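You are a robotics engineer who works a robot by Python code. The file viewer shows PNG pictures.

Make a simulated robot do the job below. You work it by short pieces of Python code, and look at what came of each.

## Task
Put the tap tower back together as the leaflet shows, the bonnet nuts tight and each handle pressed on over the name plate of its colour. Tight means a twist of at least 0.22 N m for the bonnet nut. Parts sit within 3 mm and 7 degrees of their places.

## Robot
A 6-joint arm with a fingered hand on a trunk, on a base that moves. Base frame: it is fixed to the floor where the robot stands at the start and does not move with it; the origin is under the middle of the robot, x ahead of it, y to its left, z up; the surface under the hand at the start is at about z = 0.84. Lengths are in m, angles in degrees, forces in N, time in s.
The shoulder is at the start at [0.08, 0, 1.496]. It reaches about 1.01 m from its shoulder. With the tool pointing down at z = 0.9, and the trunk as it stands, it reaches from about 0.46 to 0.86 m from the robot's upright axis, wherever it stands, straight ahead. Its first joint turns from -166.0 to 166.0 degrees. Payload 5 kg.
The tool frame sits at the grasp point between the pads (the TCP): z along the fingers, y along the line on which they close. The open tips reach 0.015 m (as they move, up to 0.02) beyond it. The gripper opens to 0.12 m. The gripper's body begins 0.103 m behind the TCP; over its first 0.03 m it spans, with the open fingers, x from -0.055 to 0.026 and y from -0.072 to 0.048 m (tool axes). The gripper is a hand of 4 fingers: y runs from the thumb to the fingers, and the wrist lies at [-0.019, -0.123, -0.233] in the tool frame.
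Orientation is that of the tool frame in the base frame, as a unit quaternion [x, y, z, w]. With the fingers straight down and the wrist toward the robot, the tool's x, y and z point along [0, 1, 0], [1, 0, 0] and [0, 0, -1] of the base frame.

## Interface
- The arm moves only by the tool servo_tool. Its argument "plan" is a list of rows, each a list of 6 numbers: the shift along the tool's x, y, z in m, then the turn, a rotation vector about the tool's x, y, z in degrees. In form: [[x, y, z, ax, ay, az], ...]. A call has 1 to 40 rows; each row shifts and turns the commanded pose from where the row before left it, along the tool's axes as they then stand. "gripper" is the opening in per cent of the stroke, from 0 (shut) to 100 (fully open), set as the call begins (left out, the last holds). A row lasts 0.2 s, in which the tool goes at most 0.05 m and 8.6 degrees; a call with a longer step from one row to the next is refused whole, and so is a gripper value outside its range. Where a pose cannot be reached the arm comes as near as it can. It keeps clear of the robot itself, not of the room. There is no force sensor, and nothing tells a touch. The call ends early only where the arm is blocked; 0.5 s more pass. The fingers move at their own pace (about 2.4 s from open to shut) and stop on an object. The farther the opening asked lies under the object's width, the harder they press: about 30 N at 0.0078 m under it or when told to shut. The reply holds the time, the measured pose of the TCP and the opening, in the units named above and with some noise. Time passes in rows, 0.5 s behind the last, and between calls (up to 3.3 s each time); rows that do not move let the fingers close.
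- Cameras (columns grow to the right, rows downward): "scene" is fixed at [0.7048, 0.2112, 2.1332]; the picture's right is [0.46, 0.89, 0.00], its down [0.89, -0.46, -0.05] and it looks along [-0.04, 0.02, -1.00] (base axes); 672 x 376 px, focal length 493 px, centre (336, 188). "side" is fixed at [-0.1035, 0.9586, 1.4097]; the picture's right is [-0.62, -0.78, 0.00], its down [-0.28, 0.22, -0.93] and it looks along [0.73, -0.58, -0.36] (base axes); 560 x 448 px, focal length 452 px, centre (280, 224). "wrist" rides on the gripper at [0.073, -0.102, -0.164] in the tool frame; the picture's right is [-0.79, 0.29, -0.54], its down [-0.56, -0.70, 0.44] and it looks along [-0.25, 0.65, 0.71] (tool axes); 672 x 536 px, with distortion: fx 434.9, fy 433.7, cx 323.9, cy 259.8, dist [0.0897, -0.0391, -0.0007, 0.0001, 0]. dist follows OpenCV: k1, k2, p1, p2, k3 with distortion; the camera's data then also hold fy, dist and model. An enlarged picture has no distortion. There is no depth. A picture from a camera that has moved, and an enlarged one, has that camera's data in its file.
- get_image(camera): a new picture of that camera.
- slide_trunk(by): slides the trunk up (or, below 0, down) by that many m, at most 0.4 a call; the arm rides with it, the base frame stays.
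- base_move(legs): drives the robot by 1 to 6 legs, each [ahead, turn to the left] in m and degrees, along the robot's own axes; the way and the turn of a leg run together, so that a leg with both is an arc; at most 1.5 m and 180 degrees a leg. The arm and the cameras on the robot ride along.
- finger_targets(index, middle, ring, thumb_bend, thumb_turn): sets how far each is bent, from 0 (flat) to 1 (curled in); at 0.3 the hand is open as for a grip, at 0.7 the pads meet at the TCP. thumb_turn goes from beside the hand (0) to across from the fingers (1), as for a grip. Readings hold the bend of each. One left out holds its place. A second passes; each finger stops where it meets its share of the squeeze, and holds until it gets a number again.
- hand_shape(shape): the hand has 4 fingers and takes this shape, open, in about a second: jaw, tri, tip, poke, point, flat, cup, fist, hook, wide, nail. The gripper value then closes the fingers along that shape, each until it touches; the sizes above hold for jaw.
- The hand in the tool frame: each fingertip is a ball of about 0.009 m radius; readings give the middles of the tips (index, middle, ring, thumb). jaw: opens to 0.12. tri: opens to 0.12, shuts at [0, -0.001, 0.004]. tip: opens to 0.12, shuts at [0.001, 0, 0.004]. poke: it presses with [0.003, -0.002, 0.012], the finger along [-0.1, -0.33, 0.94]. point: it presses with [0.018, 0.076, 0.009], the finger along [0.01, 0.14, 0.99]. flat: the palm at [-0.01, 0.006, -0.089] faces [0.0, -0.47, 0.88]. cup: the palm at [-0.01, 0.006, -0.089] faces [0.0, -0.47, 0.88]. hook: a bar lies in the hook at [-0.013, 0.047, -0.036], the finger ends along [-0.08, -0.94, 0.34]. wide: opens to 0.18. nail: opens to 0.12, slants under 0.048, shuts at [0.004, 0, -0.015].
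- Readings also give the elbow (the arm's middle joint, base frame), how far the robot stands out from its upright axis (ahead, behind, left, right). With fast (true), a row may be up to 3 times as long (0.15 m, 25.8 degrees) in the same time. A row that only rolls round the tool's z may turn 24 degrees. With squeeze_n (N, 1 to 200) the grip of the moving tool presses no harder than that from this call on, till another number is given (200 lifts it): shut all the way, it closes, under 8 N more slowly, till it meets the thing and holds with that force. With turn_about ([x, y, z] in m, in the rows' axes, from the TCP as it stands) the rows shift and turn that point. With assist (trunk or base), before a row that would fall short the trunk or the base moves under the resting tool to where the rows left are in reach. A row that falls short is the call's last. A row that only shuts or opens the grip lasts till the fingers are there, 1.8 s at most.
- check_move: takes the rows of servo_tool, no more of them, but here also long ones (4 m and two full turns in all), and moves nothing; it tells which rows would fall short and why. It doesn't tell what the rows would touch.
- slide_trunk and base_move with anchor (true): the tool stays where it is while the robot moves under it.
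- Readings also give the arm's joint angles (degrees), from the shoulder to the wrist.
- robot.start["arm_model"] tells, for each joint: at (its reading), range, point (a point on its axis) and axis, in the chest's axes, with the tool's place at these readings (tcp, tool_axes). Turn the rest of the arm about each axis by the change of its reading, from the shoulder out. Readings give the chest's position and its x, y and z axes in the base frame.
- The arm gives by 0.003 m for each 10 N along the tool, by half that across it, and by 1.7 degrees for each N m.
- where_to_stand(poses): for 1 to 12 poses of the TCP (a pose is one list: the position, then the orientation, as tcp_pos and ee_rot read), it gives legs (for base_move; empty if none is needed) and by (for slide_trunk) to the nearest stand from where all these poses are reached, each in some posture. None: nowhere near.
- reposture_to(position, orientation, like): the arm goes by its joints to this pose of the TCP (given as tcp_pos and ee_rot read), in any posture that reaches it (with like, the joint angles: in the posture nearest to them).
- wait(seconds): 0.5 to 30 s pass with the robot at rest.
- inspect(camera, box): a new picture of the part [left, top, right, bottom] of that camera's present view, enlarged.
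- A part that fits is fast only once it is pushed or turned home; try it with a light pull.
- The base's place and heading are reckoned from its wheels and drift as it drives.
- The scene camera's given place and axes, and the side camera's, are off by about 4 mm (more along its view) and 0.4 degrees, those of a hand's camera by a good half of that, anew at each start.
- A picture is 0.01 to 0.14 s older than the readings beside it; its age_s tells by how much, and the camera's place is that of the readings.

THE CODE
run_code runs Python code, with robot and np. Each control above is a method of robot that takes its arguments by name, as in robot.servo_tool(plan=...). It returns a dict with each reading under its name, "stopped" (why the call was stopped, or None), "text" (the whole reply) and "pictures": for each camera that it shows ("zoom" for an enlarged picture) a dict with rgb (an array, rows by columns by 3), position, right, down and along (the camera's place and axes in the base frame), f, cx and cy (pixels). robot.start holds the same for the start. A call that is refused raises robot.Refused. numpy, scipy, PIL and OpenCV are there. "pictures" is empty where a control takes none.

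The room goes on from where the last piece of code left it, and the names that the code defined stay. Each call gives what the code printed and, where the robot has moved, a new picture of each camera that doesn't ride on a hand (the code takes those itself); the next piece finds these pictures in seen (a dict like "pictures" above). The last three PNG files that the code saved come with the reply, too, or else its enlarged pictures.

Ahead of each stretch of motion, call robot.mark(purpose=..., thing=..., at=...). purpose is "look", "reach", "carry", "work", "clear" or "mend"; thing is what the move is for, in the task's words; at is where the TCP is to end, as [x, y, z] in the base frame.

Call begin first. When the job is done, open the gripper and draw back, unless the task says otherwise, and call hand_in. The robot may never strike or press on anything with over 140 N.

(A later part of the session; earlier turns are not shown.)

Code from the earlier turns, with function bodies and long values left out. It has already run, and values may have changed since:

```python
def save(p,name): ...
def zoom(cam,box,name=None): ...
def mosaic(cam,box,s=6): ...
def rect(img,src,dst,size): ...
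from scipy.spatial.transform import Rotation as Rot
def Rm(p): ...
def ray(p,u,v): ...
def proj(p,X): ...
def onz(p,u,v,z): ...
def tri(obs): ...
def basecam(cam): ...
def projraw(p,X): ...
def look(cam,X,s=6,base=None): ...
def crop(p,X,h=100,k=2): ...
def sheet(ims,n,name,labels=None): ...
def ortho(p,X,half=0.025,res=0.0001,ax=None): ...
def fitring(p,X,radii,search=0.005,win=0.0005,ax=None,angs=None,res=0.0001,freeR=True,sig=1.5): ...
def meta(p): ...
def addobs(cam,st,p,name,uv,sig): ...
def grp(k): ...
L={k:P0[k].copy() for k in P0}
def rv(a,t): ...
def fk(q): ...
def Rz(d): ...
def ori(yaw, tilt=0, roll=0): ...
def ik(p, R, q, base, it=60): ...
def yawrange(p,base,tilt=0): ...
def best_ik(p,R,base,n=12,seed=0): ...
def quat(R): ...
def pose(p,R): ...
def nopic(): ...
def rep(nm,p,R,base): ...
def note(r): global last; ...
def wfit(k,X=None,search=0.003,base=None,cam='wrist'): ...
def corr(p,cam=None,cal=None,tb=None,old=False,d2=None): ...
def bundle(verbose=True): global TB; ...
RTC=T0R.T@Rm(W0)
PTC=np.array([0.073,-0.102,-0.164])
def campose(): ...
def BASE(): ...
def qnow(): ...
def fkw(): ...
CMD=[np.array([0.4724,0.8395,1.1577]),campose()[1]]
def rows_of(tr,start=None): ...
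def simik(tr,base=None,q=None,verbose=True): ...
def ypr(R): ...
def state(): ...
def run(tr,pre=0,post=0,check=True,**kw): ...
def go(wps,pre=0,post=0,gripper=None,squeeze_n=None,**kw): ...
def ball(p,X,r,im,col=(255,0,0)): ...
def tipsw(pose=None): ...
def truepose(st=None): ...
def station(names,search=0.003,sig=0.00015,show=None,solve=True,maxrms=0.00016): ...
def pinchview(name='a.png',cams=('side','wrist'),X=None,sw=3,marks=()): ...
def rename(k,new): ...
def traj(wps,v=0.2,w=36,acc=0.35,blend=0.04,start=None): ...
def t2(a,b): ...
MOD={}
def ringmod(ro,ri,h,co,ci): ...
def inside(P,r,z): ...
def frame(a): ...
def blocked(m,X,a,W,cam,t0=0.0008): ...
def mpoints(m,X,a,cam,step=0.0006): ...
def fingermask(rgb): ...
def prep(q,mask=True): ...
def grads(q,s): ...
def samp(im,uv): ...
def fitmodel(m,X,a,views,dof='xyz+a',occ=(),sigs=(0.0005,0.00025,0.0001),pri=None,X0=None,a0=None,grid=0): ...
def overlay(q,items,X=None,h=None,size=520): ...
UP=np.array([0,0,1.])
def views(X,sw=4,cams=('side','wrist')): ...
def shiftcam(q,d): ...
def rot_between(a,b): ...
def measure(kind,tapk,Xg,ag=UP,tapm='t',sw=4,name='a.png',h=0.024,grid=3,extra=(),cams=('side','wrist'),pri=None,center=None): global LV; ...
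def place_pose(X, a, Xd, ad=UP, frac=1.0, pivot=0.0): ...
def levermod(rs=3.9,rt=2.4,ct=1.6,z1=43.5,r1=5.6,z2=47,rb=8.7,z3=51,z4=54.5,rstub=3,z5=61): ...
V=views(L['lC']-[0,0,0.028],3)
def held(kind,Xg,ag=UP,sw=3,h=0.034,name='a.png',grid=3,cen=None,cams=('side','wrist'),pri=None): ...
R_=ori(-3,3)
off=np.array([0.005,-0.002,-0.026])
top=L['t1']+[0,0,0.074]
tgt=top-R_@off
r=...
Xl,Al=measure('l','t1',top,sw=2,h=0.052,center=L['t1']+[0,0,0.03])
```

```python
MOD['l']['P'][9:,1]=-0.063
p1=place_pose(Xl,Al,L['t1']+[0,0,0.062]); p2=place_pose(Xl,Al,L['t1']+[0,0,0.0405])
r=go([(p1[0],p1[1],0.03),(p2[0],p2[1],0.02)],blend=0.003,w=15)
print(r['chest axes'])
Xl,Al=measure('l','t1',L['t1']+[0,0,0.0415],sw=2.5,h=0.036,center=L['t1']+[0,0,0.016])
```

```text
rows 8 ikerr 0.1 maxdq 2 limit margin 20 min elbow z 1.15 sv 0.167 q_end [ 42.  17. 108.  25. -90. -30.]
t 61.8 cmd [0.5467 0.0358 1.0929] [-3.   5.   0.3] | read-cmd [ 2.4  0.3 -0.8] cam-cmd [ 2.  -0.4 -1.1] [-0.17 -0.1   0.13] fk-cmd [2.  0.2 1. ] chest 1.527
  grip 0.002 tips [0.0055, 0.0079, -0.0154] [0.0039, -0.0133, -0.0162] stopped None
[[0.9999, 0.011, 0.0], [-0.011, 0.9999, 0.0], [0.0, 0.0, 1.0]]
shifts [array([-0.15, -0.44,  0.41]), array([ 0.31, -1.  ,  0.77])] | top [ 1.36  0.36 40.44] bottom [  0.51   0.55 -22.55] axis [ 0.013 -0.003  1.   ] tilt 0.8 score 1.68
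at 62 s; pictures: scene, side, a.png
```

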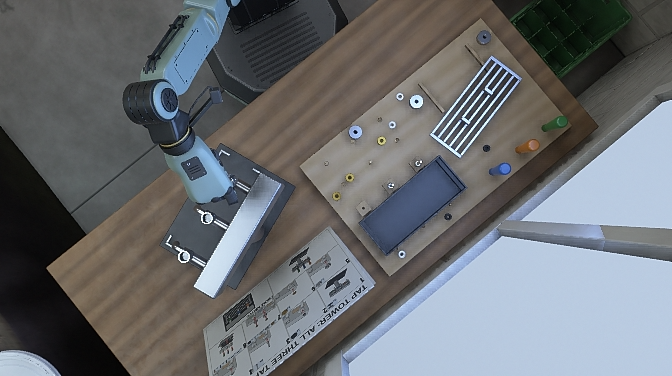

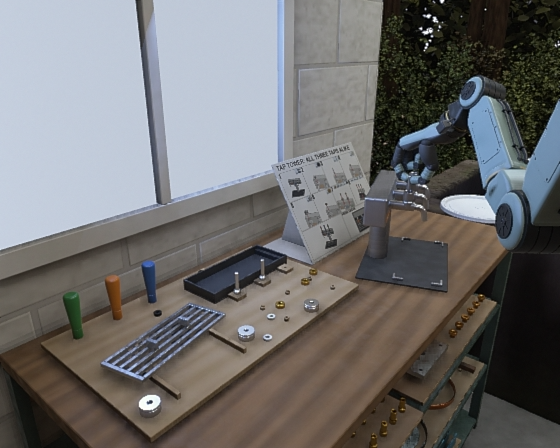

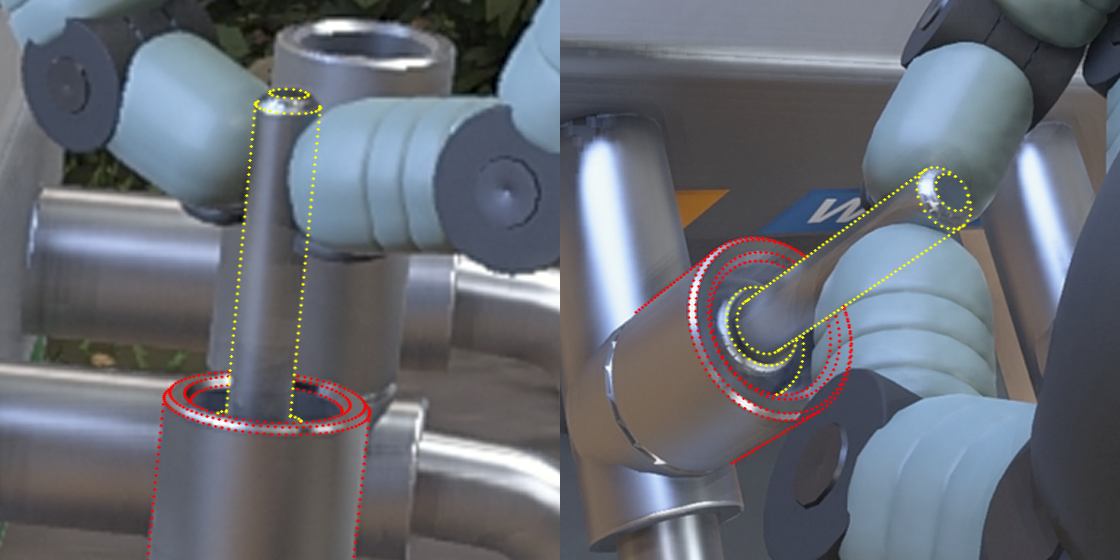

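```python
r=run([(CMD[0]+[-0.0012,-0.0004,-0.0016],CMD[1])]); print(r['chest axes'])
Xl,Al=measure('l','t1',L['t1']+[0,0,0.039],sw=2.5,h=0.036,center=L['t1']+[0,0,0.016],grid=1.5)
robot.mark(purpose="clear",thing="lever for the first tap",at=list(CMD[0]))
r=run([],post=1,gripper=20)
Xl,Al=measure('l','t1',Xl,sw=2.5,h=0.036,center=L['t1']+[0,0,0.016],grid=2.25)
```

```text
rows 1 ikerr 0.0 maxdq 0 limit margin 25 min elbow z 1.15 sv 0.167 q_end [ 42.  17. 108.  25. -90. -30.]
t 62.2 cmd [0.5455 0.0354 1.0913] [-3.   5.   0.3] | read-cmd [ 2.1 -0.4 -0.3] cam-cmd [ 2.3  0.6 -0.4] [-0.18 -0.19 -0.03] fk-cmd [1.2 0.1 1.6] chest 1.5271
  grip 0.0021 tips [0.0055, 0.0079, -0.0154] [0.0039, -0.0133, -0.0162] stopped None
[[0.9999, 0.011, 0.0], [-0.011, 0.9999, 0.0001], [0.0, -0.0001, 1.0]]
shifts [array([-0.17, -0.47,  0.41]), array([0.72, 0.36, 0.61])] | top [-0.17 -0.33 40.09] bottom [  0.66   0.34 -22.9 ] axis [-0.013 -0.011  1.   ] tilt 1.0 score 1.77
t 63.7 cmd [0.5455 0.0354 1.0913] [-3.   5.   0.3] | read-cmd [ 0.9 -0.6  0.6] cam-cmd [ 1.7 -0.3 -1.1] [-0.1  -0.13  0.16] fk-cmd [ 1.6 -0.2  1. ] chest 1.527
  grip 0.0247 tips [0.0043, 0.0206, -0.015] [0.003, -0.0216, -0.0171] stopped None
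shifts [array([-0.14, -0.44,  0.42]), array([ 0.37, -0.51,  0.62])] | top [ 0.89  0.03 40.13] bottom [  0.19   0.64 -22.87] axis [ 0.011 -0.01   1.   ] tilt 0.8 score 2.09
at 64 s; pictures: scene, side, a.png
```

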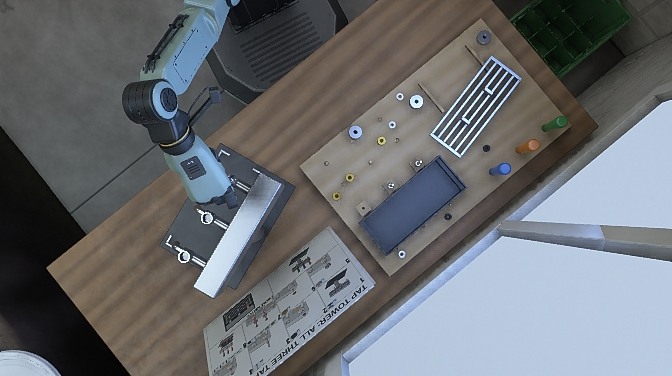

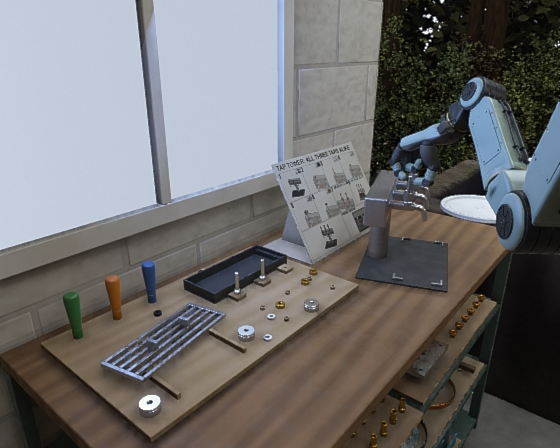

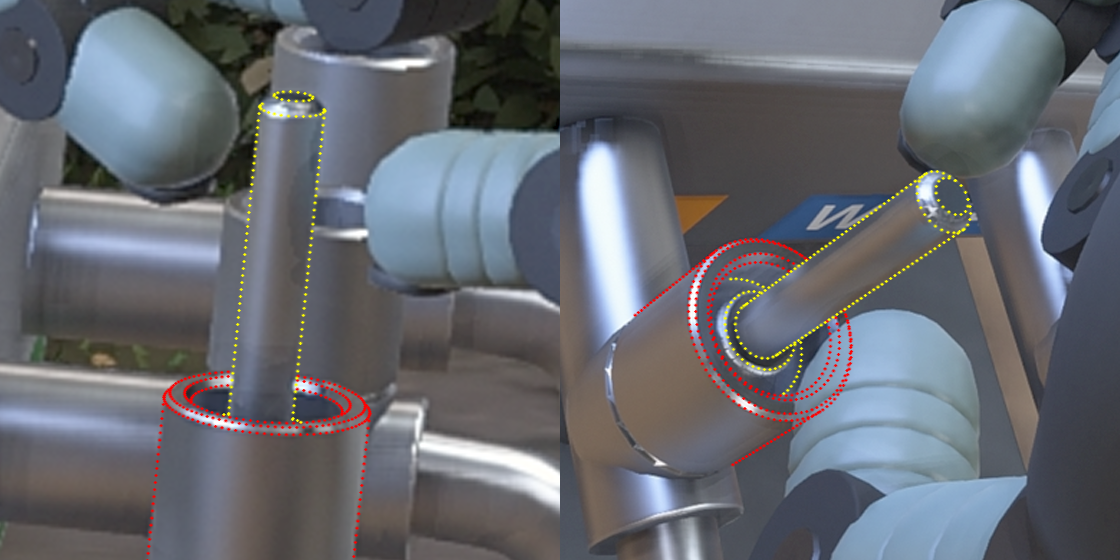

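```python
def bestpose():
    p1,R1=campose(); p2,R2=fkw(); p3=np.array(last['tcp_pos']); R3=Rot.from_quat(last['ee_rot']).as_matrix()
    return (p1*0.3+p2*0.4+p3*0.3),Rot.from_matrix([R1,R2,R3]).mean().as_matrix()
def wbest(q):
    # raw wrist picture -> camera placed by the best pose estimate, then calibrated
    p,R=bestpose(); q=dict(q); q['position']=p+R@PTC; q['right'],q['down'],q['along']=(R@RTC).T; return corr(q,'wrist')
def views(X,sw=4,cams=('side','wrist')): return [prep(wbest(look(c,X,s=sw)) if c=='wrist' else corr(look(c,X,s=6))) for c in cams]
MOD['w']=ringmod(9.1,4.35,6,0.5,0.5); MOD['c']=ringmod(11,4.3,10,0.7,0.7)
for k in('t1','t2','t3'): L[k]=L[k]+[-0.00005,-0.0002,0.00045]
def onboard(k,pin,sw=4,h=0.026,name='a.png',grid=3,side=True):
    m=MOD[k[0]]; V=views(L[k],sw,('side','wrist') if side else ('wrist',)); X,a,s=fitmodel(m,L[k],UP,V[-1:],'xy',grid=grid)
    p,R=bestpose(); c=p+R@pin; print(k,'seen-L',((X-L[k])*1e3).round(2),'part-pinch',((X-c)*1e3).round(2),'tool',((R.T@(X-c))*1e3).round(2),'score',round(s,2),'true-cmd',((p-CMD[0])*1e3).round(1))
    ims=[overlay(q,[(m,X if q['cam']=='wrist' else L[k],UP)],L[k],h,520) for q in V]
    sheet(ims,len(ims),name); return X-c
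PINN=np.array([0.0038,-0.0015,-0.0155])
R_=ori(-10,0,3); G=np.r_[L['wA'][:2],0.8665]; tgt=G-R_@PINN; print(tgt)
robot.mark(purpose="reach",thing="white washer for the first tap",at=list(tgt))
r=go([(CMD[0]+[0,0,0.04],ori(-3,3),0.1),([0.52,0.25,1.10],R_),(tgt+[0,0,0.07],R_),(tgt+[0,0,0.004],R_,0.07)],blend=[0.018,0.1,0.045,0],gripper=23)
e=onboard('wA',PINN)
```

```text
[0.5241 0.4965 0.8508]
rows 21 ikerr 0.0 maxdq 6 limit margin 17 min elbow z 1.12 sv 0.116 q_end [-25.  -0.  91. -21. -60.  42.]
t 68.3 cmd [0.5241 0.4965 0.8548] [-10.  -0.   3.] | read-cmd [ 2.3  0.5 -2.9] cam-cmd [ 1.7 -0.3 -3.2] [0.05 0.05 0.31] fk-cmd [ 1.1  1.  -1.1] chest 1.527
  grip 0.0284 tips [0.0034, 0.0229, -0.0153] [0.0031, -0.0234, -0.017] stopped None
wA seen-L [ 0.68 -1.36  0.  ] part-pinch [-0.93 -1.78 -5.95] tool [-2.23 -0.61  5.84] score 1.08 true-cmd [ 1.6  0.5 -2.3]
at 68 s; pictures: scene, side, a.png
```

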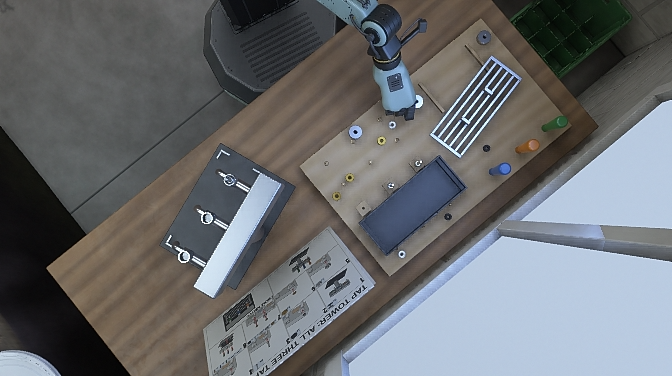

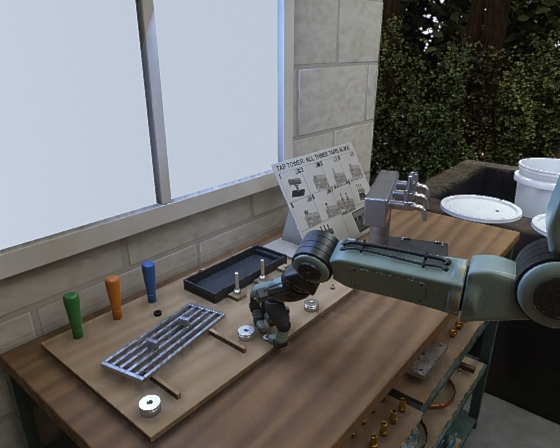

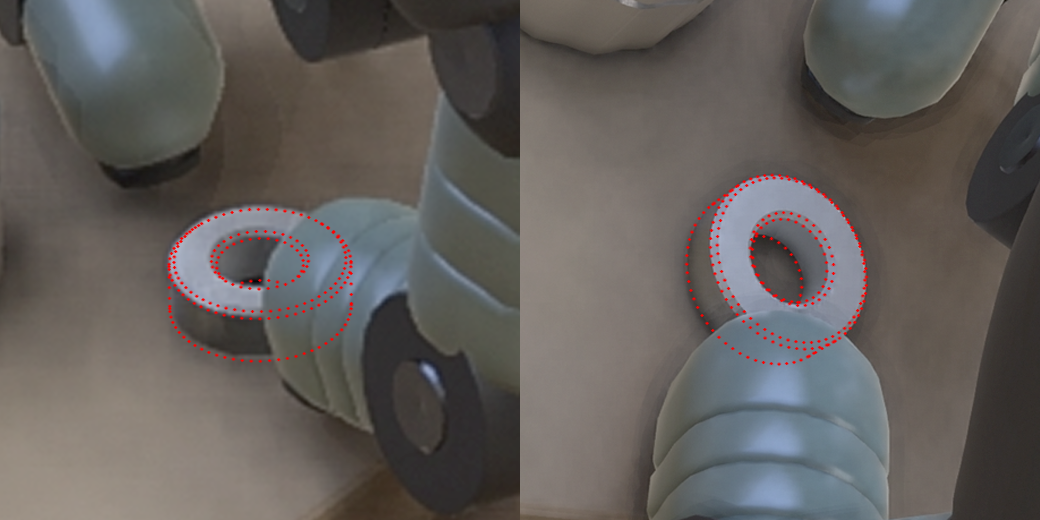

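```python
MOD['w']=ringmod(9.1,4.3,5.5,0.5,0.5)
p1=CMD[0]+[e[0],e[1],0]
r=run([(p1+[0,0,-0.0005],CMD[1]),(p1+[0,0,-0.0025],CMD[1])]); print(r['chest axes'])
e=onboard('wA',PINN,name='b.png')
```

```text
rows 2 ikerr 0.0 maxdq 1 limit margin 55 min elbow z 1.12 sv 0.115 q_end [-25.  -1.  91. -21. -59.  42.]
t 68.8 cmd [0.5232 0.4947 0.8523] [-10.  -0.   3.] | read-cmd [ 2.4 -0.  -0.9] cam-cmd [ 1.1 -0.4 -3.1] [0.09 0.03 0.35] fk-cmd [0.8 0.9 0.8] chest 1.527
  grip 0.0284 tips [0.0034, 0.0229, -0.0153] [0.0031, -0.0234, -0.017] stopped None
[[0.9999, 0.011, 0.0], [-0.011, 0.9999, 0.0], [0.0, 0.0, 1.0]]
wA seen-L [ 0.64 -1.14  0.  ] part-pinch [ 0.23  0.46 -4.86] tool [0.23 0.15 4.88] score 1.13 true-cmd [ 1.4  0.2 -0.9]
at 69 s; pictures: scene, side, b.png
```

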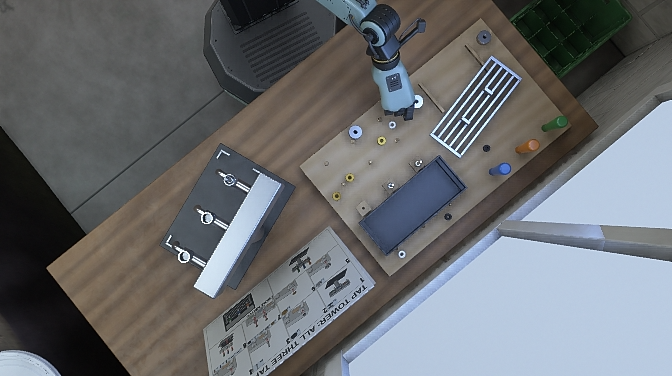

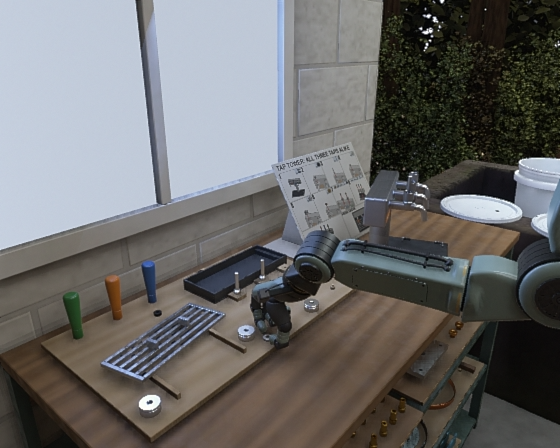

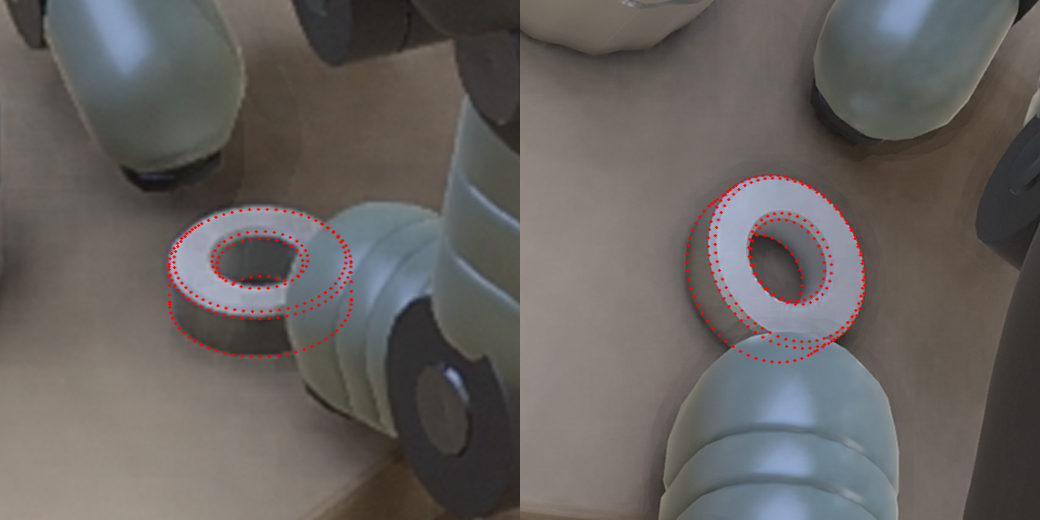

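```python
r=run([(CMD[0]+[0,0,-0.0015],CMD[1])]); print(r['chest axes'])
r=run([],post=1,gripper=0,squeeze_n=5); print(r['chest axes'])
robot.mark(purpose="carry",thing="white washer for the first tap",at=[0.548,0.04,1.08])
r=go([(CMD[0]+[0,0,0.03],CMD[1])],v=0.04)
p,R=bestpose(); Xw,Aw=held('w',p+R@[0.0038,-0.002,-0.011],h=0.022,sw=5)
```

```text
rows 1 ikerr 0.0 maxdq 1 limit margin 56 min elbow z 1.12 sv 0.114 q_end [-25.  -0.  91. -21. -59.  42.]
t 69.2 cmd [0.5232 0.4947 0.8508] [-10.  -0.   3.] | read-cmd [0.9 0.3 0.4] cam-cmd [ 1.1 -0.4 -1.1] [ 0.13 -0.    0.3 ] fk-cmd [0.4 0.9 1. ] chest 1.527
  grip 0.0285 tips [0.0034, 0.0229, -0.0153] [0.0031, -0.0234, -0.017] stopped None
[[0.9999, 0.011, 0.0], [-0.011, 0.9999, -0.0001], [0.0, 0.0001, 1.0]]
t 70.5 cmd [0.5232 0.4947 0.8508] [-10.  -0.   3.] | read-cmd [0.8 0.3 0.4] cam-cmd [ 1.  -0.4 -1. ] [0.14 0.02 0.29] fk-cmd [0.4 0.9 1. ] chest 1.527
  grip 0.012 tips [0.0049, 0.0126, -0.0152] [0.0031, -0.0175, -0.0167] stopped None
[[0.9999, 0.011, 0.0], [-0.011, 0.9999, -0.0001], [0.0, 0.0001, 1.0]]
rows 5 ikerr 0.1 maxdq 1 limit margin 51 min elbow z 1.12 sv 0.116 q_end [-25.  -1.  96. -20. -64.  40.]
t 71.8 cmd [0.5232 0.4947 0.8808] [-10.  -0.   3.] | read-cmd [-0.3 -1.1 -0.9] cam-cmd [ 1.   0.3 -1.9] [ 0.1  -0.12  0.27] fk-cmd [-0.2 -0.6 -0.1] chest 1.527
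  grip 0.0078 tips [0.0055, 0.0116, -0.0138] [0.0035, -0.0184, -0.0164] stopped None
held [0.5249 0.4989 0.8861] d [ 3.   1.2 -5.1] axis [0.085 0.054 0.995] tilt 5.8 tool [ 0.0044 -0.     -0.0069] score 1.63
at 72 s; pictures: scene, side, a.png
```

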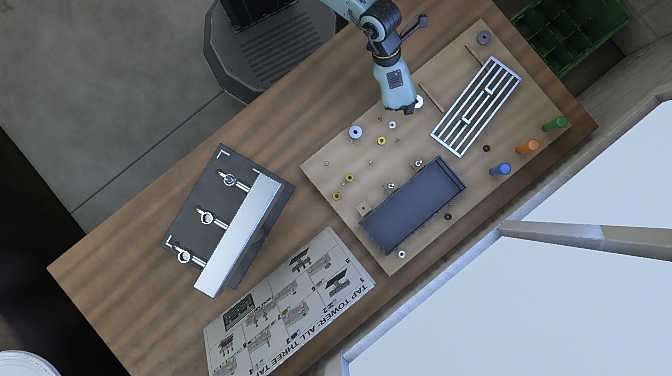

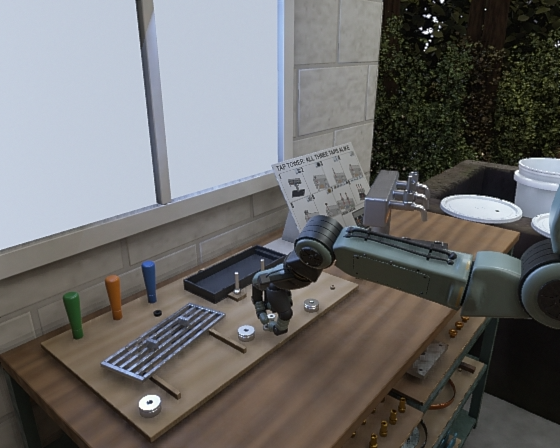

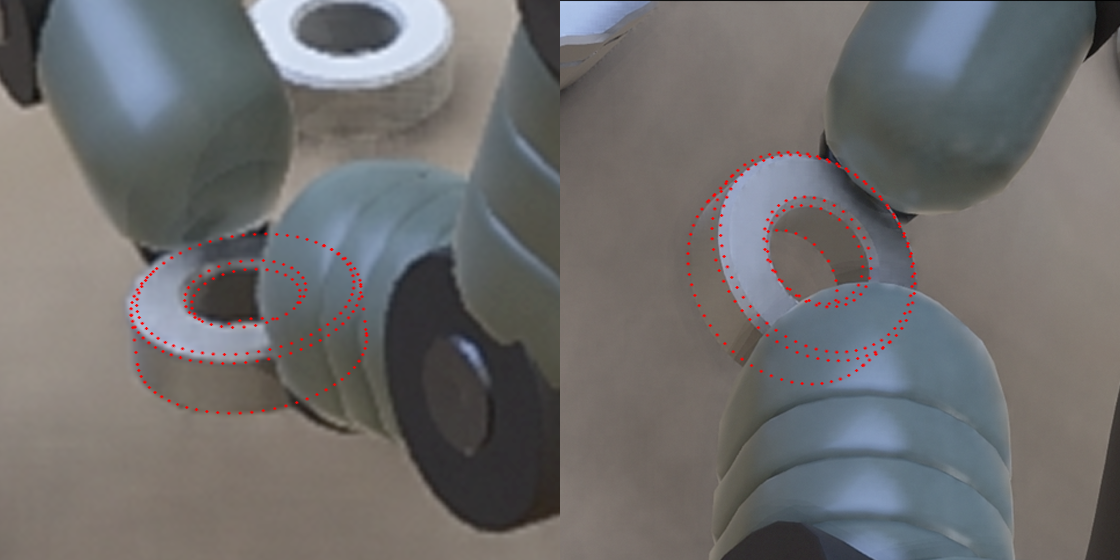

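```python
V=views(Xw,6)
sheet([overlay(q,[],Xw,0.017,640) for q in V],2,'a.png')
```

```text
at 72 s; pictures: a.png
```

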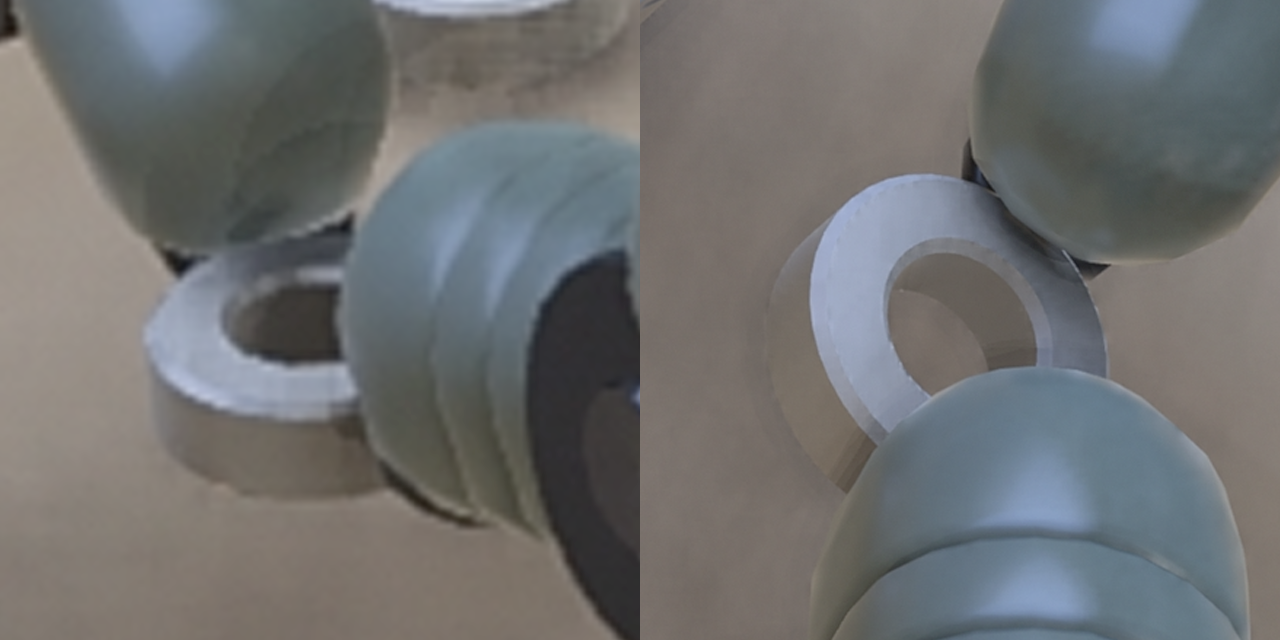

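```python
LEV={'t1':(L['t1']+[0.0008,0,0.040],np.array([0.012,-0.005,1]))}
def inhand(X,a):
    p,R=bestpose(); return R.T@(X-p),R.T@a
def hand_for(off,ax,Xd,yaw,ad=UP,frac=1.0):
    R0=ori(yaw); R=Rot.from_rotvec(Rot.from_matrix(rot_between(R0@ax,ad)).as_rotvec()*frac).as_matrix()@R0; return Xd-R@off,R
off,ax=inhand(Xw,Aw); off=np.array([0.0042,-0.002,-0.009])
Xd=LEV['t1'][0]+[0,0,0.0135]; tgt,R_=hand_for(off,ax,Xd,-5); tgt=tgt-[0.001,0,0]; print(ypr(R_))
r=go([([0.52,0.47,0.98],CMD[1]),([0.53,0.2,1.14],R_),(tgt+[0,0,0.014],R_,0.15),(tgt,R_,0.05)],blend=[0.06,0.07,0.012,0],acc=0.22)
def measure2(kind,tapk,Xg,ag=UP,sw=2.5,h=0.04,name='a.png',grid=3,cen=None,ref=None,pri=None):
    Xt=L[tapk]; Xl,al=LEV[tapk]; cen=Xt+[0,0,0.022] if cen is None else cen; V=views(cen,sw); sh=[]
    mref,Xr=ref or (MOD['t'],Xt)
    for q in V:
        X,a,s=fitmodel(mref,Xr,UP,[q],'img',occ=[(MOD[kind],Xg,ag),(MOD['l'],Xl,al)],grid=3 if q['cam']=='wrist' else 1); sh.append(((X-Xr)*1e3).round(2)); shiftcam(q,X-Xr)
    X,a,s=fitmodel(MOD[kind],Xg,ag,V,'xyz+a',grid=grid,occ=[(MOD['l'],Xl,al)],pri=pri)
    Xl2,al2,s2=fitmodel(MOD['l'],Xl,al,V,'xyz+a',occ=[(MOD[kind],X,a),(mref,Xr,UP)],sigs=(0.0004,0.0002,0.0001),pri=(0.0015,0.04))
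    hb=MOD[kind]['P'][:,1].min()
    print('shifts',sh); print('lever top',((Xl2-Xt)*1e3).round(2),al2.round(3),round(s2,2))
    print('part top-tap',((X-Xt)*1e3).round(2),'bottom-levertop',((X+a*hb-Xl2)*1e3).round(2),'axis',a.round(3),'tilt',np.degrees(np.arccos(a[2])).round(1),'score',round(s,2))
    sheet([overlay(q,[(mref,Xr,UP),(MOD[kind],X,a),(MOD['l'],Xl2,al2)],cen,h,640) for q in V],2,name)
    global LV; LV=V
    return X,a,Xl2,al2
Xw,Aw,Xl,Al=measure2('w','t1',Xd)
```

```text
[-5.2654  4.3084  7.048 ]
rows 20 ikerr 0.1 maxdq 6 limit margin 16 min elbow z 1.12 sv 0.122 q_end [ 44.  21. 107.  29. -95. -24.]
t 76.3 cmd [0.5469 0.0384 1.1207] [-5.3  4.3  7. ] | read-cmd [ 1.9 -0.8 -2.8] cam-cmd [ 1.8 -1.9 -2.2] [-0.23  0.4   0.04] fk-cmd [ 1.3  0.6 -1.2] chest 1.527
  grip 0.0078 tips [0.0055, 0.0116, -0.0138] [0.0035, -0.0184, -0.0164] stopped None
shifts [array([-0.15, -0.17, -0.02]), array([ 0.42, -0.69,  0.64])]
lever top [ 0.88  0.21 39.92] [ 0.032 -0.02   0.999] 2.0
part top-tap [ 1.04  2.46 52.06] bottom-levertop [0.27 2.55 6.65] axis [-0.02  -0.053  0.998] tilt 3.2 score 2.14
at 76 s; pictures: scene, side, a.png
```

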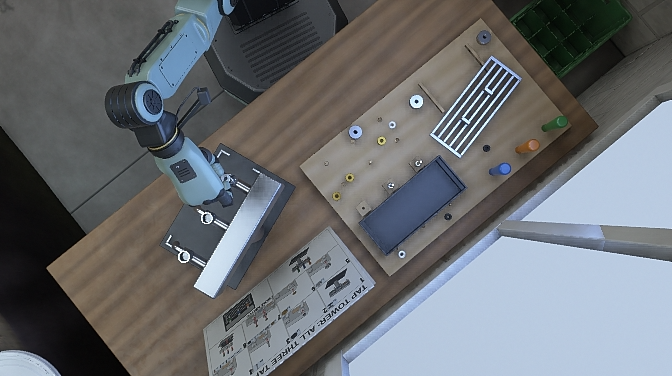

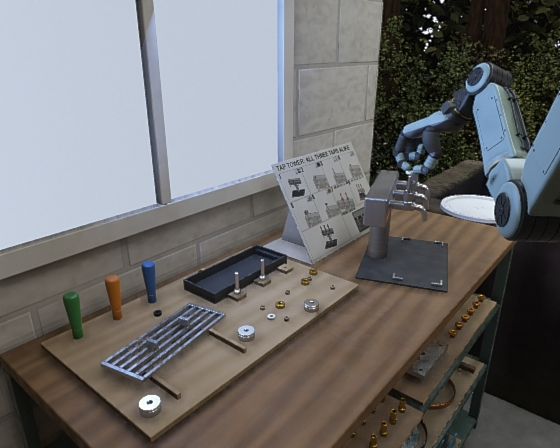

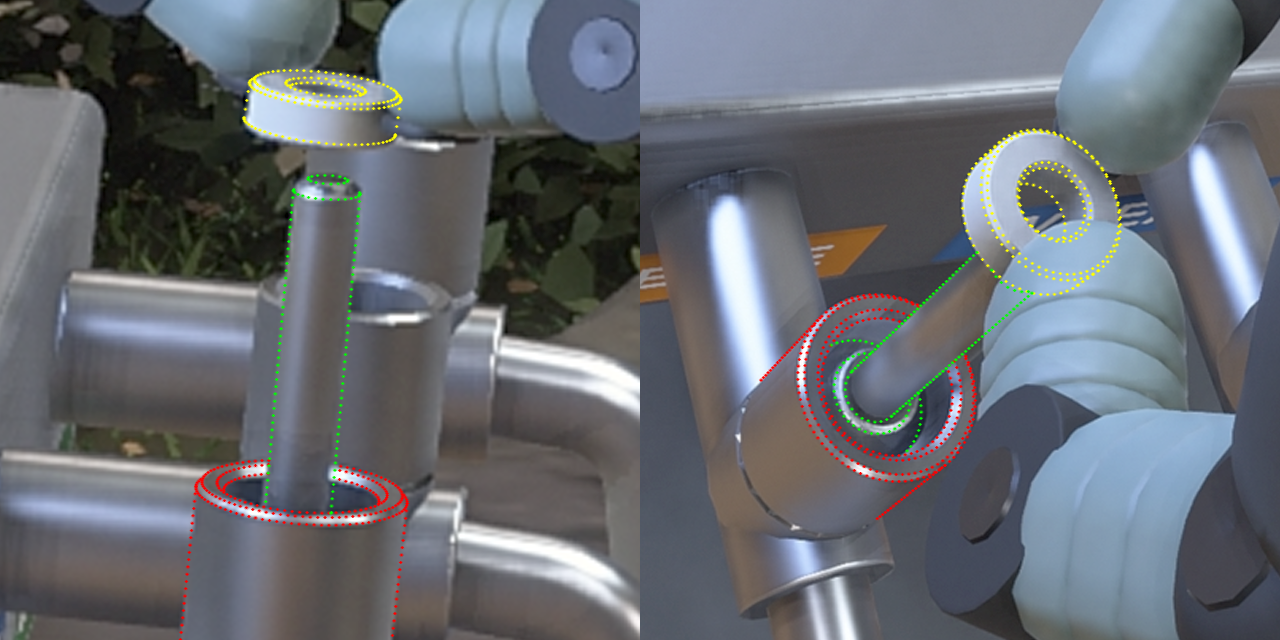

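```python
LEV['t1']=(Xl,np.array([0.012,-0.003,1]))
p1=place_pose(Xw,Aw,Xl+[0,0,0.0055+0.003]); p2=place_pose(Xw,Aw,Xl+[-0.0002,0,-0.006])
r=go([(p1[0],p1[1],0.015),(p2[0],p2[1],0.015)],blend=0.001,w=12)
Xw,Aw,Xl,Al=measure2('w','t1',Xl+[0,0,-0.005],h=0.034)
```

```text
rows 9 ikerr 0.1 maxdq 1 limit margin 20 min elbow z 1.16 sv 0.171 q_end [ 42.  19. 107.  26. -93. -26.]
t 78.3 cmd [0.5464 0.0357 1.1028] [-5.1  3.5  3.9] | read-cmd [ 1.7 -0.  -1.2] cam-cmd [ 1.5 -0.9 -0.7] [0.16 0.07 0.06] fk-cmd [ 1.9 -0.1  0.4] chest 1.527
  grip 0.0078 tips [0.0055, 0.0116, -0.0138] [0.0035, -0.0184, -0.0164] stopped None
shifts [array([-0.16, -0.19, -0.02]), array([ 0.66, -0.21,  0.72])]
lever top [ 0.81  0.6  39.76] [ 0.028 -0.006  1.   ] 1.77
part top-tap [ 1.47 -0.26 34.19] bottom-levertop [  0.56  -0.89 -11.07] axis [0.017 0.005 1.   ] tilt 1.0 score 2.14
at 78 s; pictures: scene, side, a.png
```

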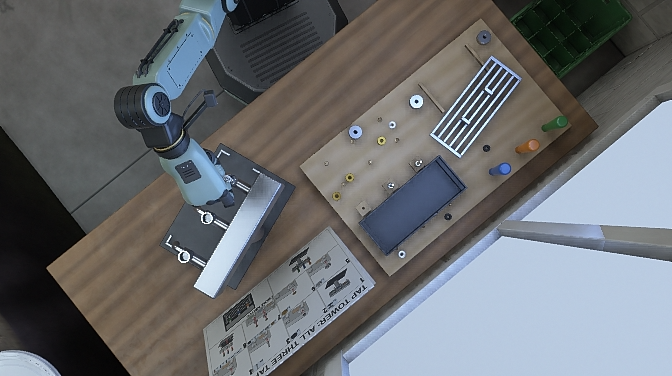

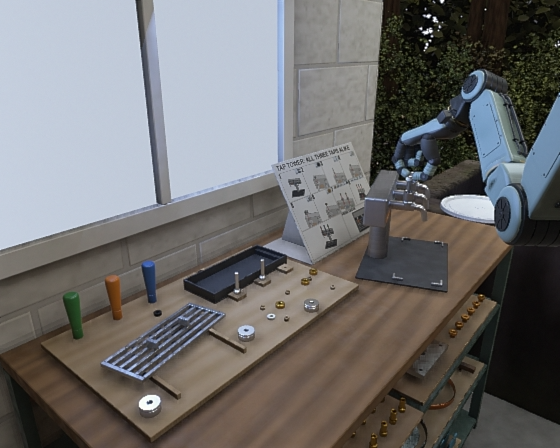

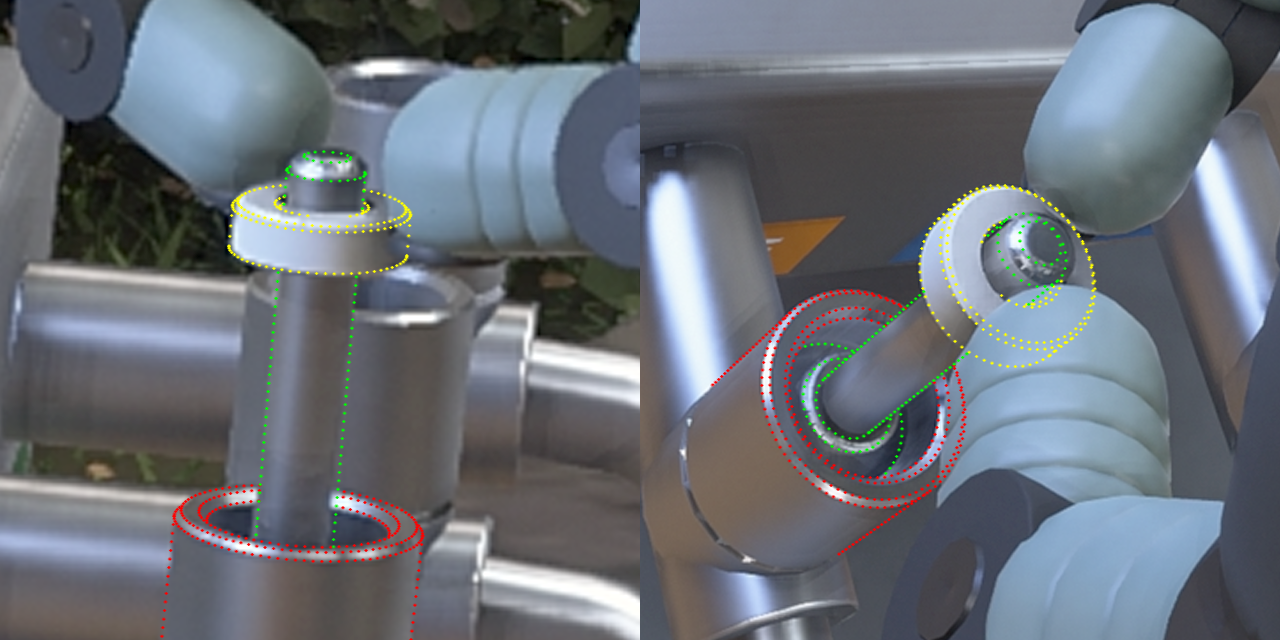

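```python
p1=CMD[0]+[-0.001,0.0002,-0.012]; p2=CMD[0]+[-0.0011,0.0002,-0.0302]
r=go([(p1,CMD[1],0.025),(p2,CMD[1],0.02)],blend=0.003); print(r['chest axes'])
MOD['ls']=dict(MOD['l']); MOD['ls']['e']=[1,2]; MOD['ls']['s']=[(2,3)]; MOD['lfull']=MOD['l']; MOD['l']=MOD['ls']
Xw,Aw,Xl,Al=measure2('w','t1',L['t1']+[0.0003,0,0.004],h=0.034)
```

```text
rows 8 ikerr 0.0 maxdq 1 limit margin 22 min elbow z 1.15 sv 0.167 q_end [ 42.  17. 104.  26. -89. -28.]
t 80.2 cmd [0.5453 0.0359 1.0726] [-5.1  3.5  3.9] | read-cmd [ 0.6 -0.4 -0.9] cam-cmd [ 2.5 -1.3 -2. ] [ 0.2   0.08 -0.01] fk-cmd [1.4 0.1 0.5] chest 1.527
  grip 0.0078 tips [0.0055, 0.0116, -0.0138] [0.0035, -0.0184, -0.0164] stopped None
[[0.9999, 0.011, 0.0], [-0.011, 0.9999, 0.0001], [0.0, -0.0001, 1.0]]
shifts [array([-0.16, -0.18, -0.04]), array([ 0.34, -0.64,  0.57])]
lever top [ 1.04 -0.16 39.52] [ 0.05  -0.053  0.997] 1.94
part top-tap [-1.05  1.2   5.93] bottom-levertop [ -2.19   1.24 -39.08] axis [0.018 0.022 1.   ] tilt 1.6 score 1.93
at 80 s; pictures: scene, side, a.png
```

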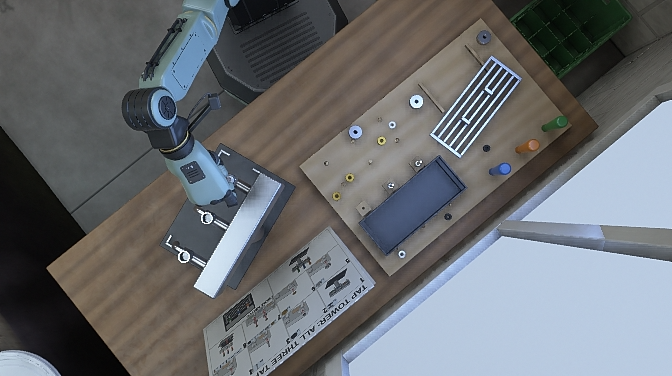

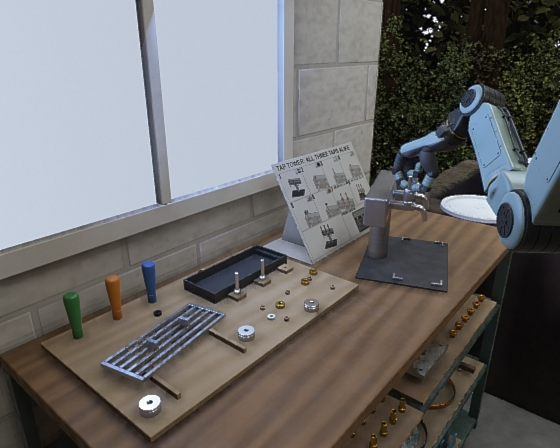

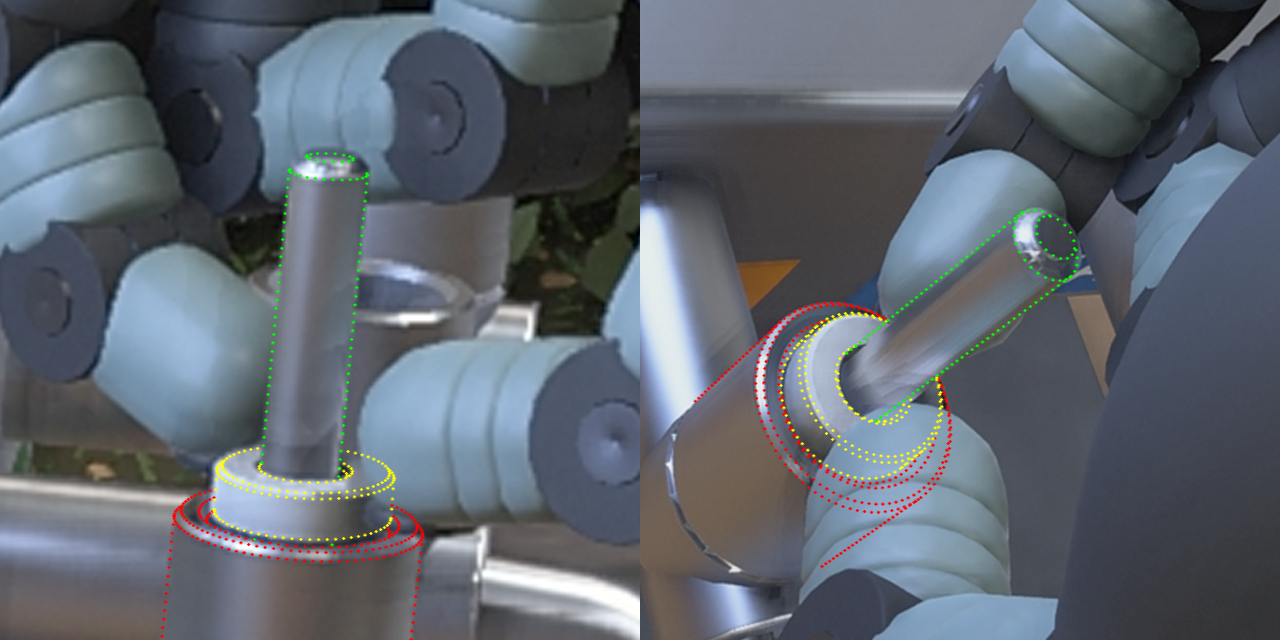

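```python
V=views(L['t1'],6)
sheet([overlay(q,[],L['t1']+[0,0,0.002],0.018,640) for q in V],2,'a.png')
```

```text
at 80 s; pictures: a.png
```

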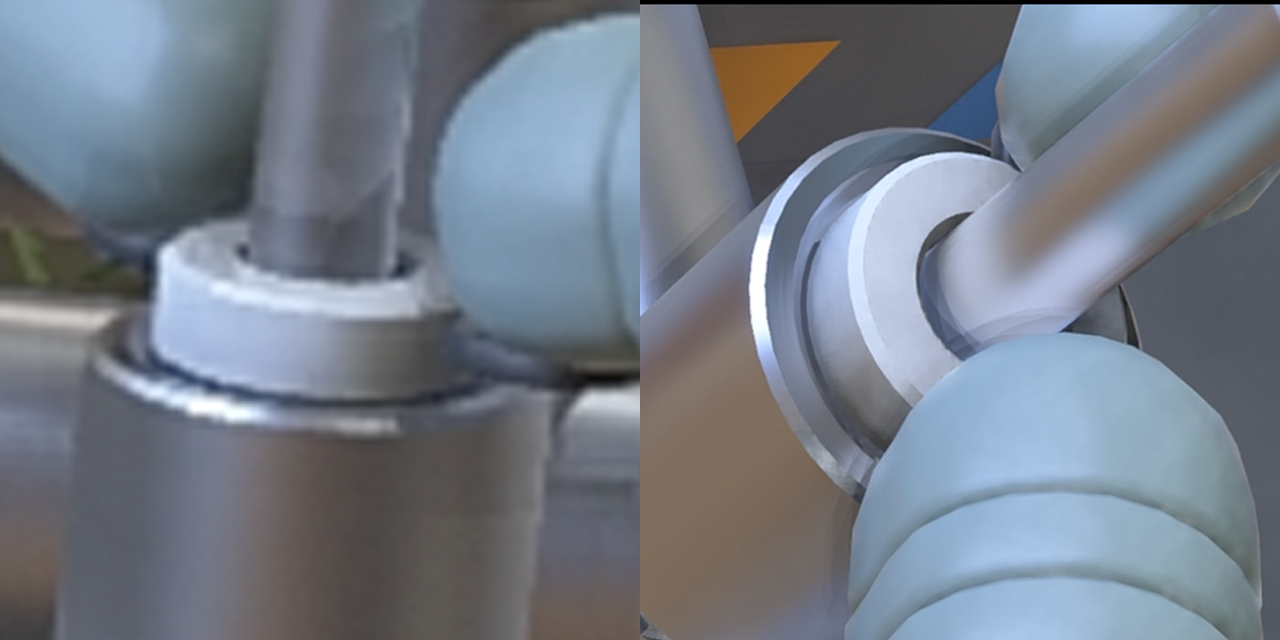

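```python
r=run([(CMD[0]+[0,-0.0002,-0.002],CMD[1])]); print(r['chest axes'])
V0=views(L['t1'],6)
robot.mark(purpose="clear",thing="white washer for the first tap",at=list(CMD[0]))
r=run([],post=1,gripper=22)
V=views(L['t1'],6)
sheet([overlay(q,[],L['t1']+[0,0,0.002],0.018,450) for q in V0+V],4,'a.png')
```

```text
rows 1 ikerr 0.0 maxdq 0 limit margin 26 min elbow z 1.15 sv 0.166 q_end [ 42.  17. 104.  26. -89. -29.]
t 80.7 cmd [0.5453 0.0357 1.0706] [-5.1  3.5  3.9] | read-cmd [ 1.9 -1.5  0.2] cam-cmd [ 1.7 -1.6 -0.1] [ 0.19 -0.01 -0.09] fk-cmd [1.2 0.4 1.2] chest 1.527
  grip 0.0078 tips [0.0055, 0.0116, -0.0138] [0.0035, -0.0184, -0.0164] stopped None
[[0.9999, 0.011, 0.0], [-0.011, 0.9999, 0.0001], [0.0, -0.0001, 1.0]]
t 82.3 cmd [0.5453 0.0357 1.0706] [-5.1  3.5  3.9] | read-cmd [ 2.2 -1.3 -0.8] cam-cmd [ 1.7 -1.6 -0.6] [ 0.2   0.   -0.09] fk-cmd [1.5 0.1 0.7] chest 1.527
  grip 0.0288 tips [0.0037, 0.0234, -0.015] [0.0023, -0.024, -0.0156] stopped None
at 82 s; pictures: scene, side, a.png
```

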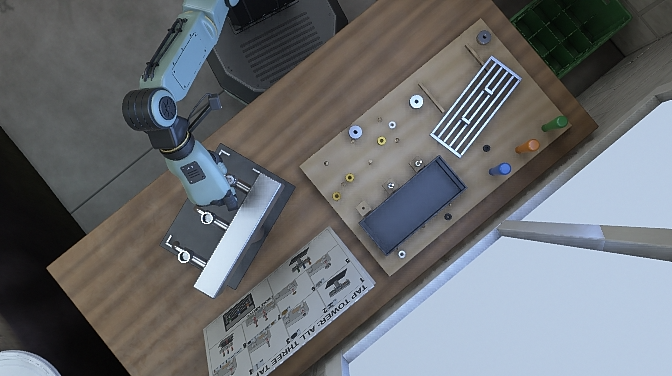

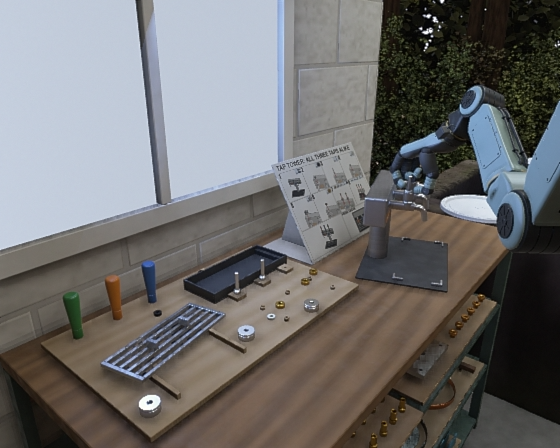

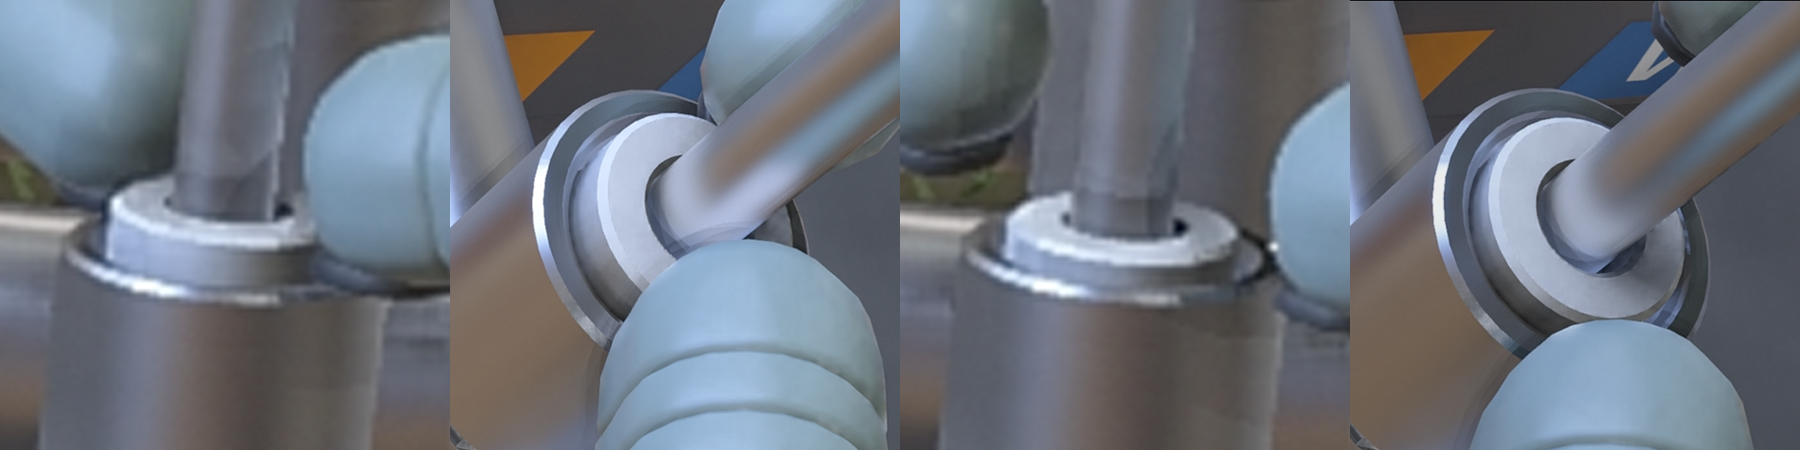

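```python
R_=ori(40); hov=np.r_[L['nutC'][:2],0.925]
robot.mark(purpose="reach",thing="bonnet nut for the first tap",at=[hov[0],hov[1],0.873])
r=go([(CMD[0]+[0,0.002,0.062],CMD[1],0.1),([0.55,0.22,1.10],ori(20)),(hov+[0,-0.01,0.05],R_),(hov,R_)],blend=[0.015,0.08,0.04,0])
r=note(robot.hand_shape(shape="tri")); state(); print(r['fingertips'])
MOD['n']=dict(P=np.array([(5.4,0),(16.6,0),(17.3,-0.7),(17.3,-4.5),(17.3,-17.3),(16.6,-18),(13.3,-18),(13.3,-5),(4.4,-5),(4.4,-1)])*1e-3,e=[0,1,4,9],s=[(2,4)])
F=station(['nutC','nutB','cA','cB','cC','wB'],solve=False)
V=views(L['nutC'],4); X,a,s=fitmodel(MOD['n'],L['nutC'],UP,V[-1:],'xy',grid=3); print((X-L['nutC'])*1e3)
z=zoom('wrist',[0,0,672,536])
sheet([overlay(V[0],[(MOD['n'],L['nutC'],UP)],L['nutC'],0.03,520),overlay(V[1],[(MOD['n'],X,UP)],L['nutC'],0.03,520),z['rgb']],3,'a.png')
```

```text
rows 16 ikerr 0.1 maxdq 4 limit margin 15 min elbow z 1.13 sv 0.147 q_end [ 10.   6.  96.  28. -77. -49.]
t 86.1 cmd [0.5533 0.3526 0.925 ] [40. -0.  0.] | read-cmd [ 1.4 -1.2 -2.4] cam-cmd [ 0.5 -1.6 -2.8] [0.2  0.24 0.32] fk-cmd [-0.  -0.6 -0.2] chest 1.527
  grip 0.0273 tips [0.0037, 0.0234, -0.015] [0.0023, -0.024, -0.0156] stopped None
t 87.0 cmd [0.5533 0.3526 0.925 ] [40. -0.  0.] | read-cmd [ 1.6 -1.3 -2.2] cam-cmd [ 0.7 -1.8 -2.5] [0.19 0.21 0.34] fk-cmd [ 0.1 -0.5 -0.2] chest 1.527
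  grip 0.1123 tips [0.01, 0.0678, 0.0045] [0.0019, -0.0684, 0.0025] stopped None
[[0.01, 0.0678, 0.0045], [-0.012, 0.0641, 0.0049], [-0.0333, -0.009, -0.0653], [0.0019, -0.0684, 0.0025]]
  nutC [ 0.55 -0.81] [ 5.39 16.67] 0.13 ok
  nutB [ 0.57 -0.71] [ 5.46 16.67] 0.05 ok
  cA [ 0.29 -0.83] [ 5.05 10.37] 0.02 ok
  cB [1.02 2.87] [ 4.87 10.22] 0.2 REJ
  cC [ 0.16 -0.71] [ 5.06 10.39] 0.03 ok
  wB [ 0.43 -0.79] [4.46 9.  ] 0.02 ok
[ 1.0475 -0.1166  0.    ]
at 88 s; pictures: scene, side
```

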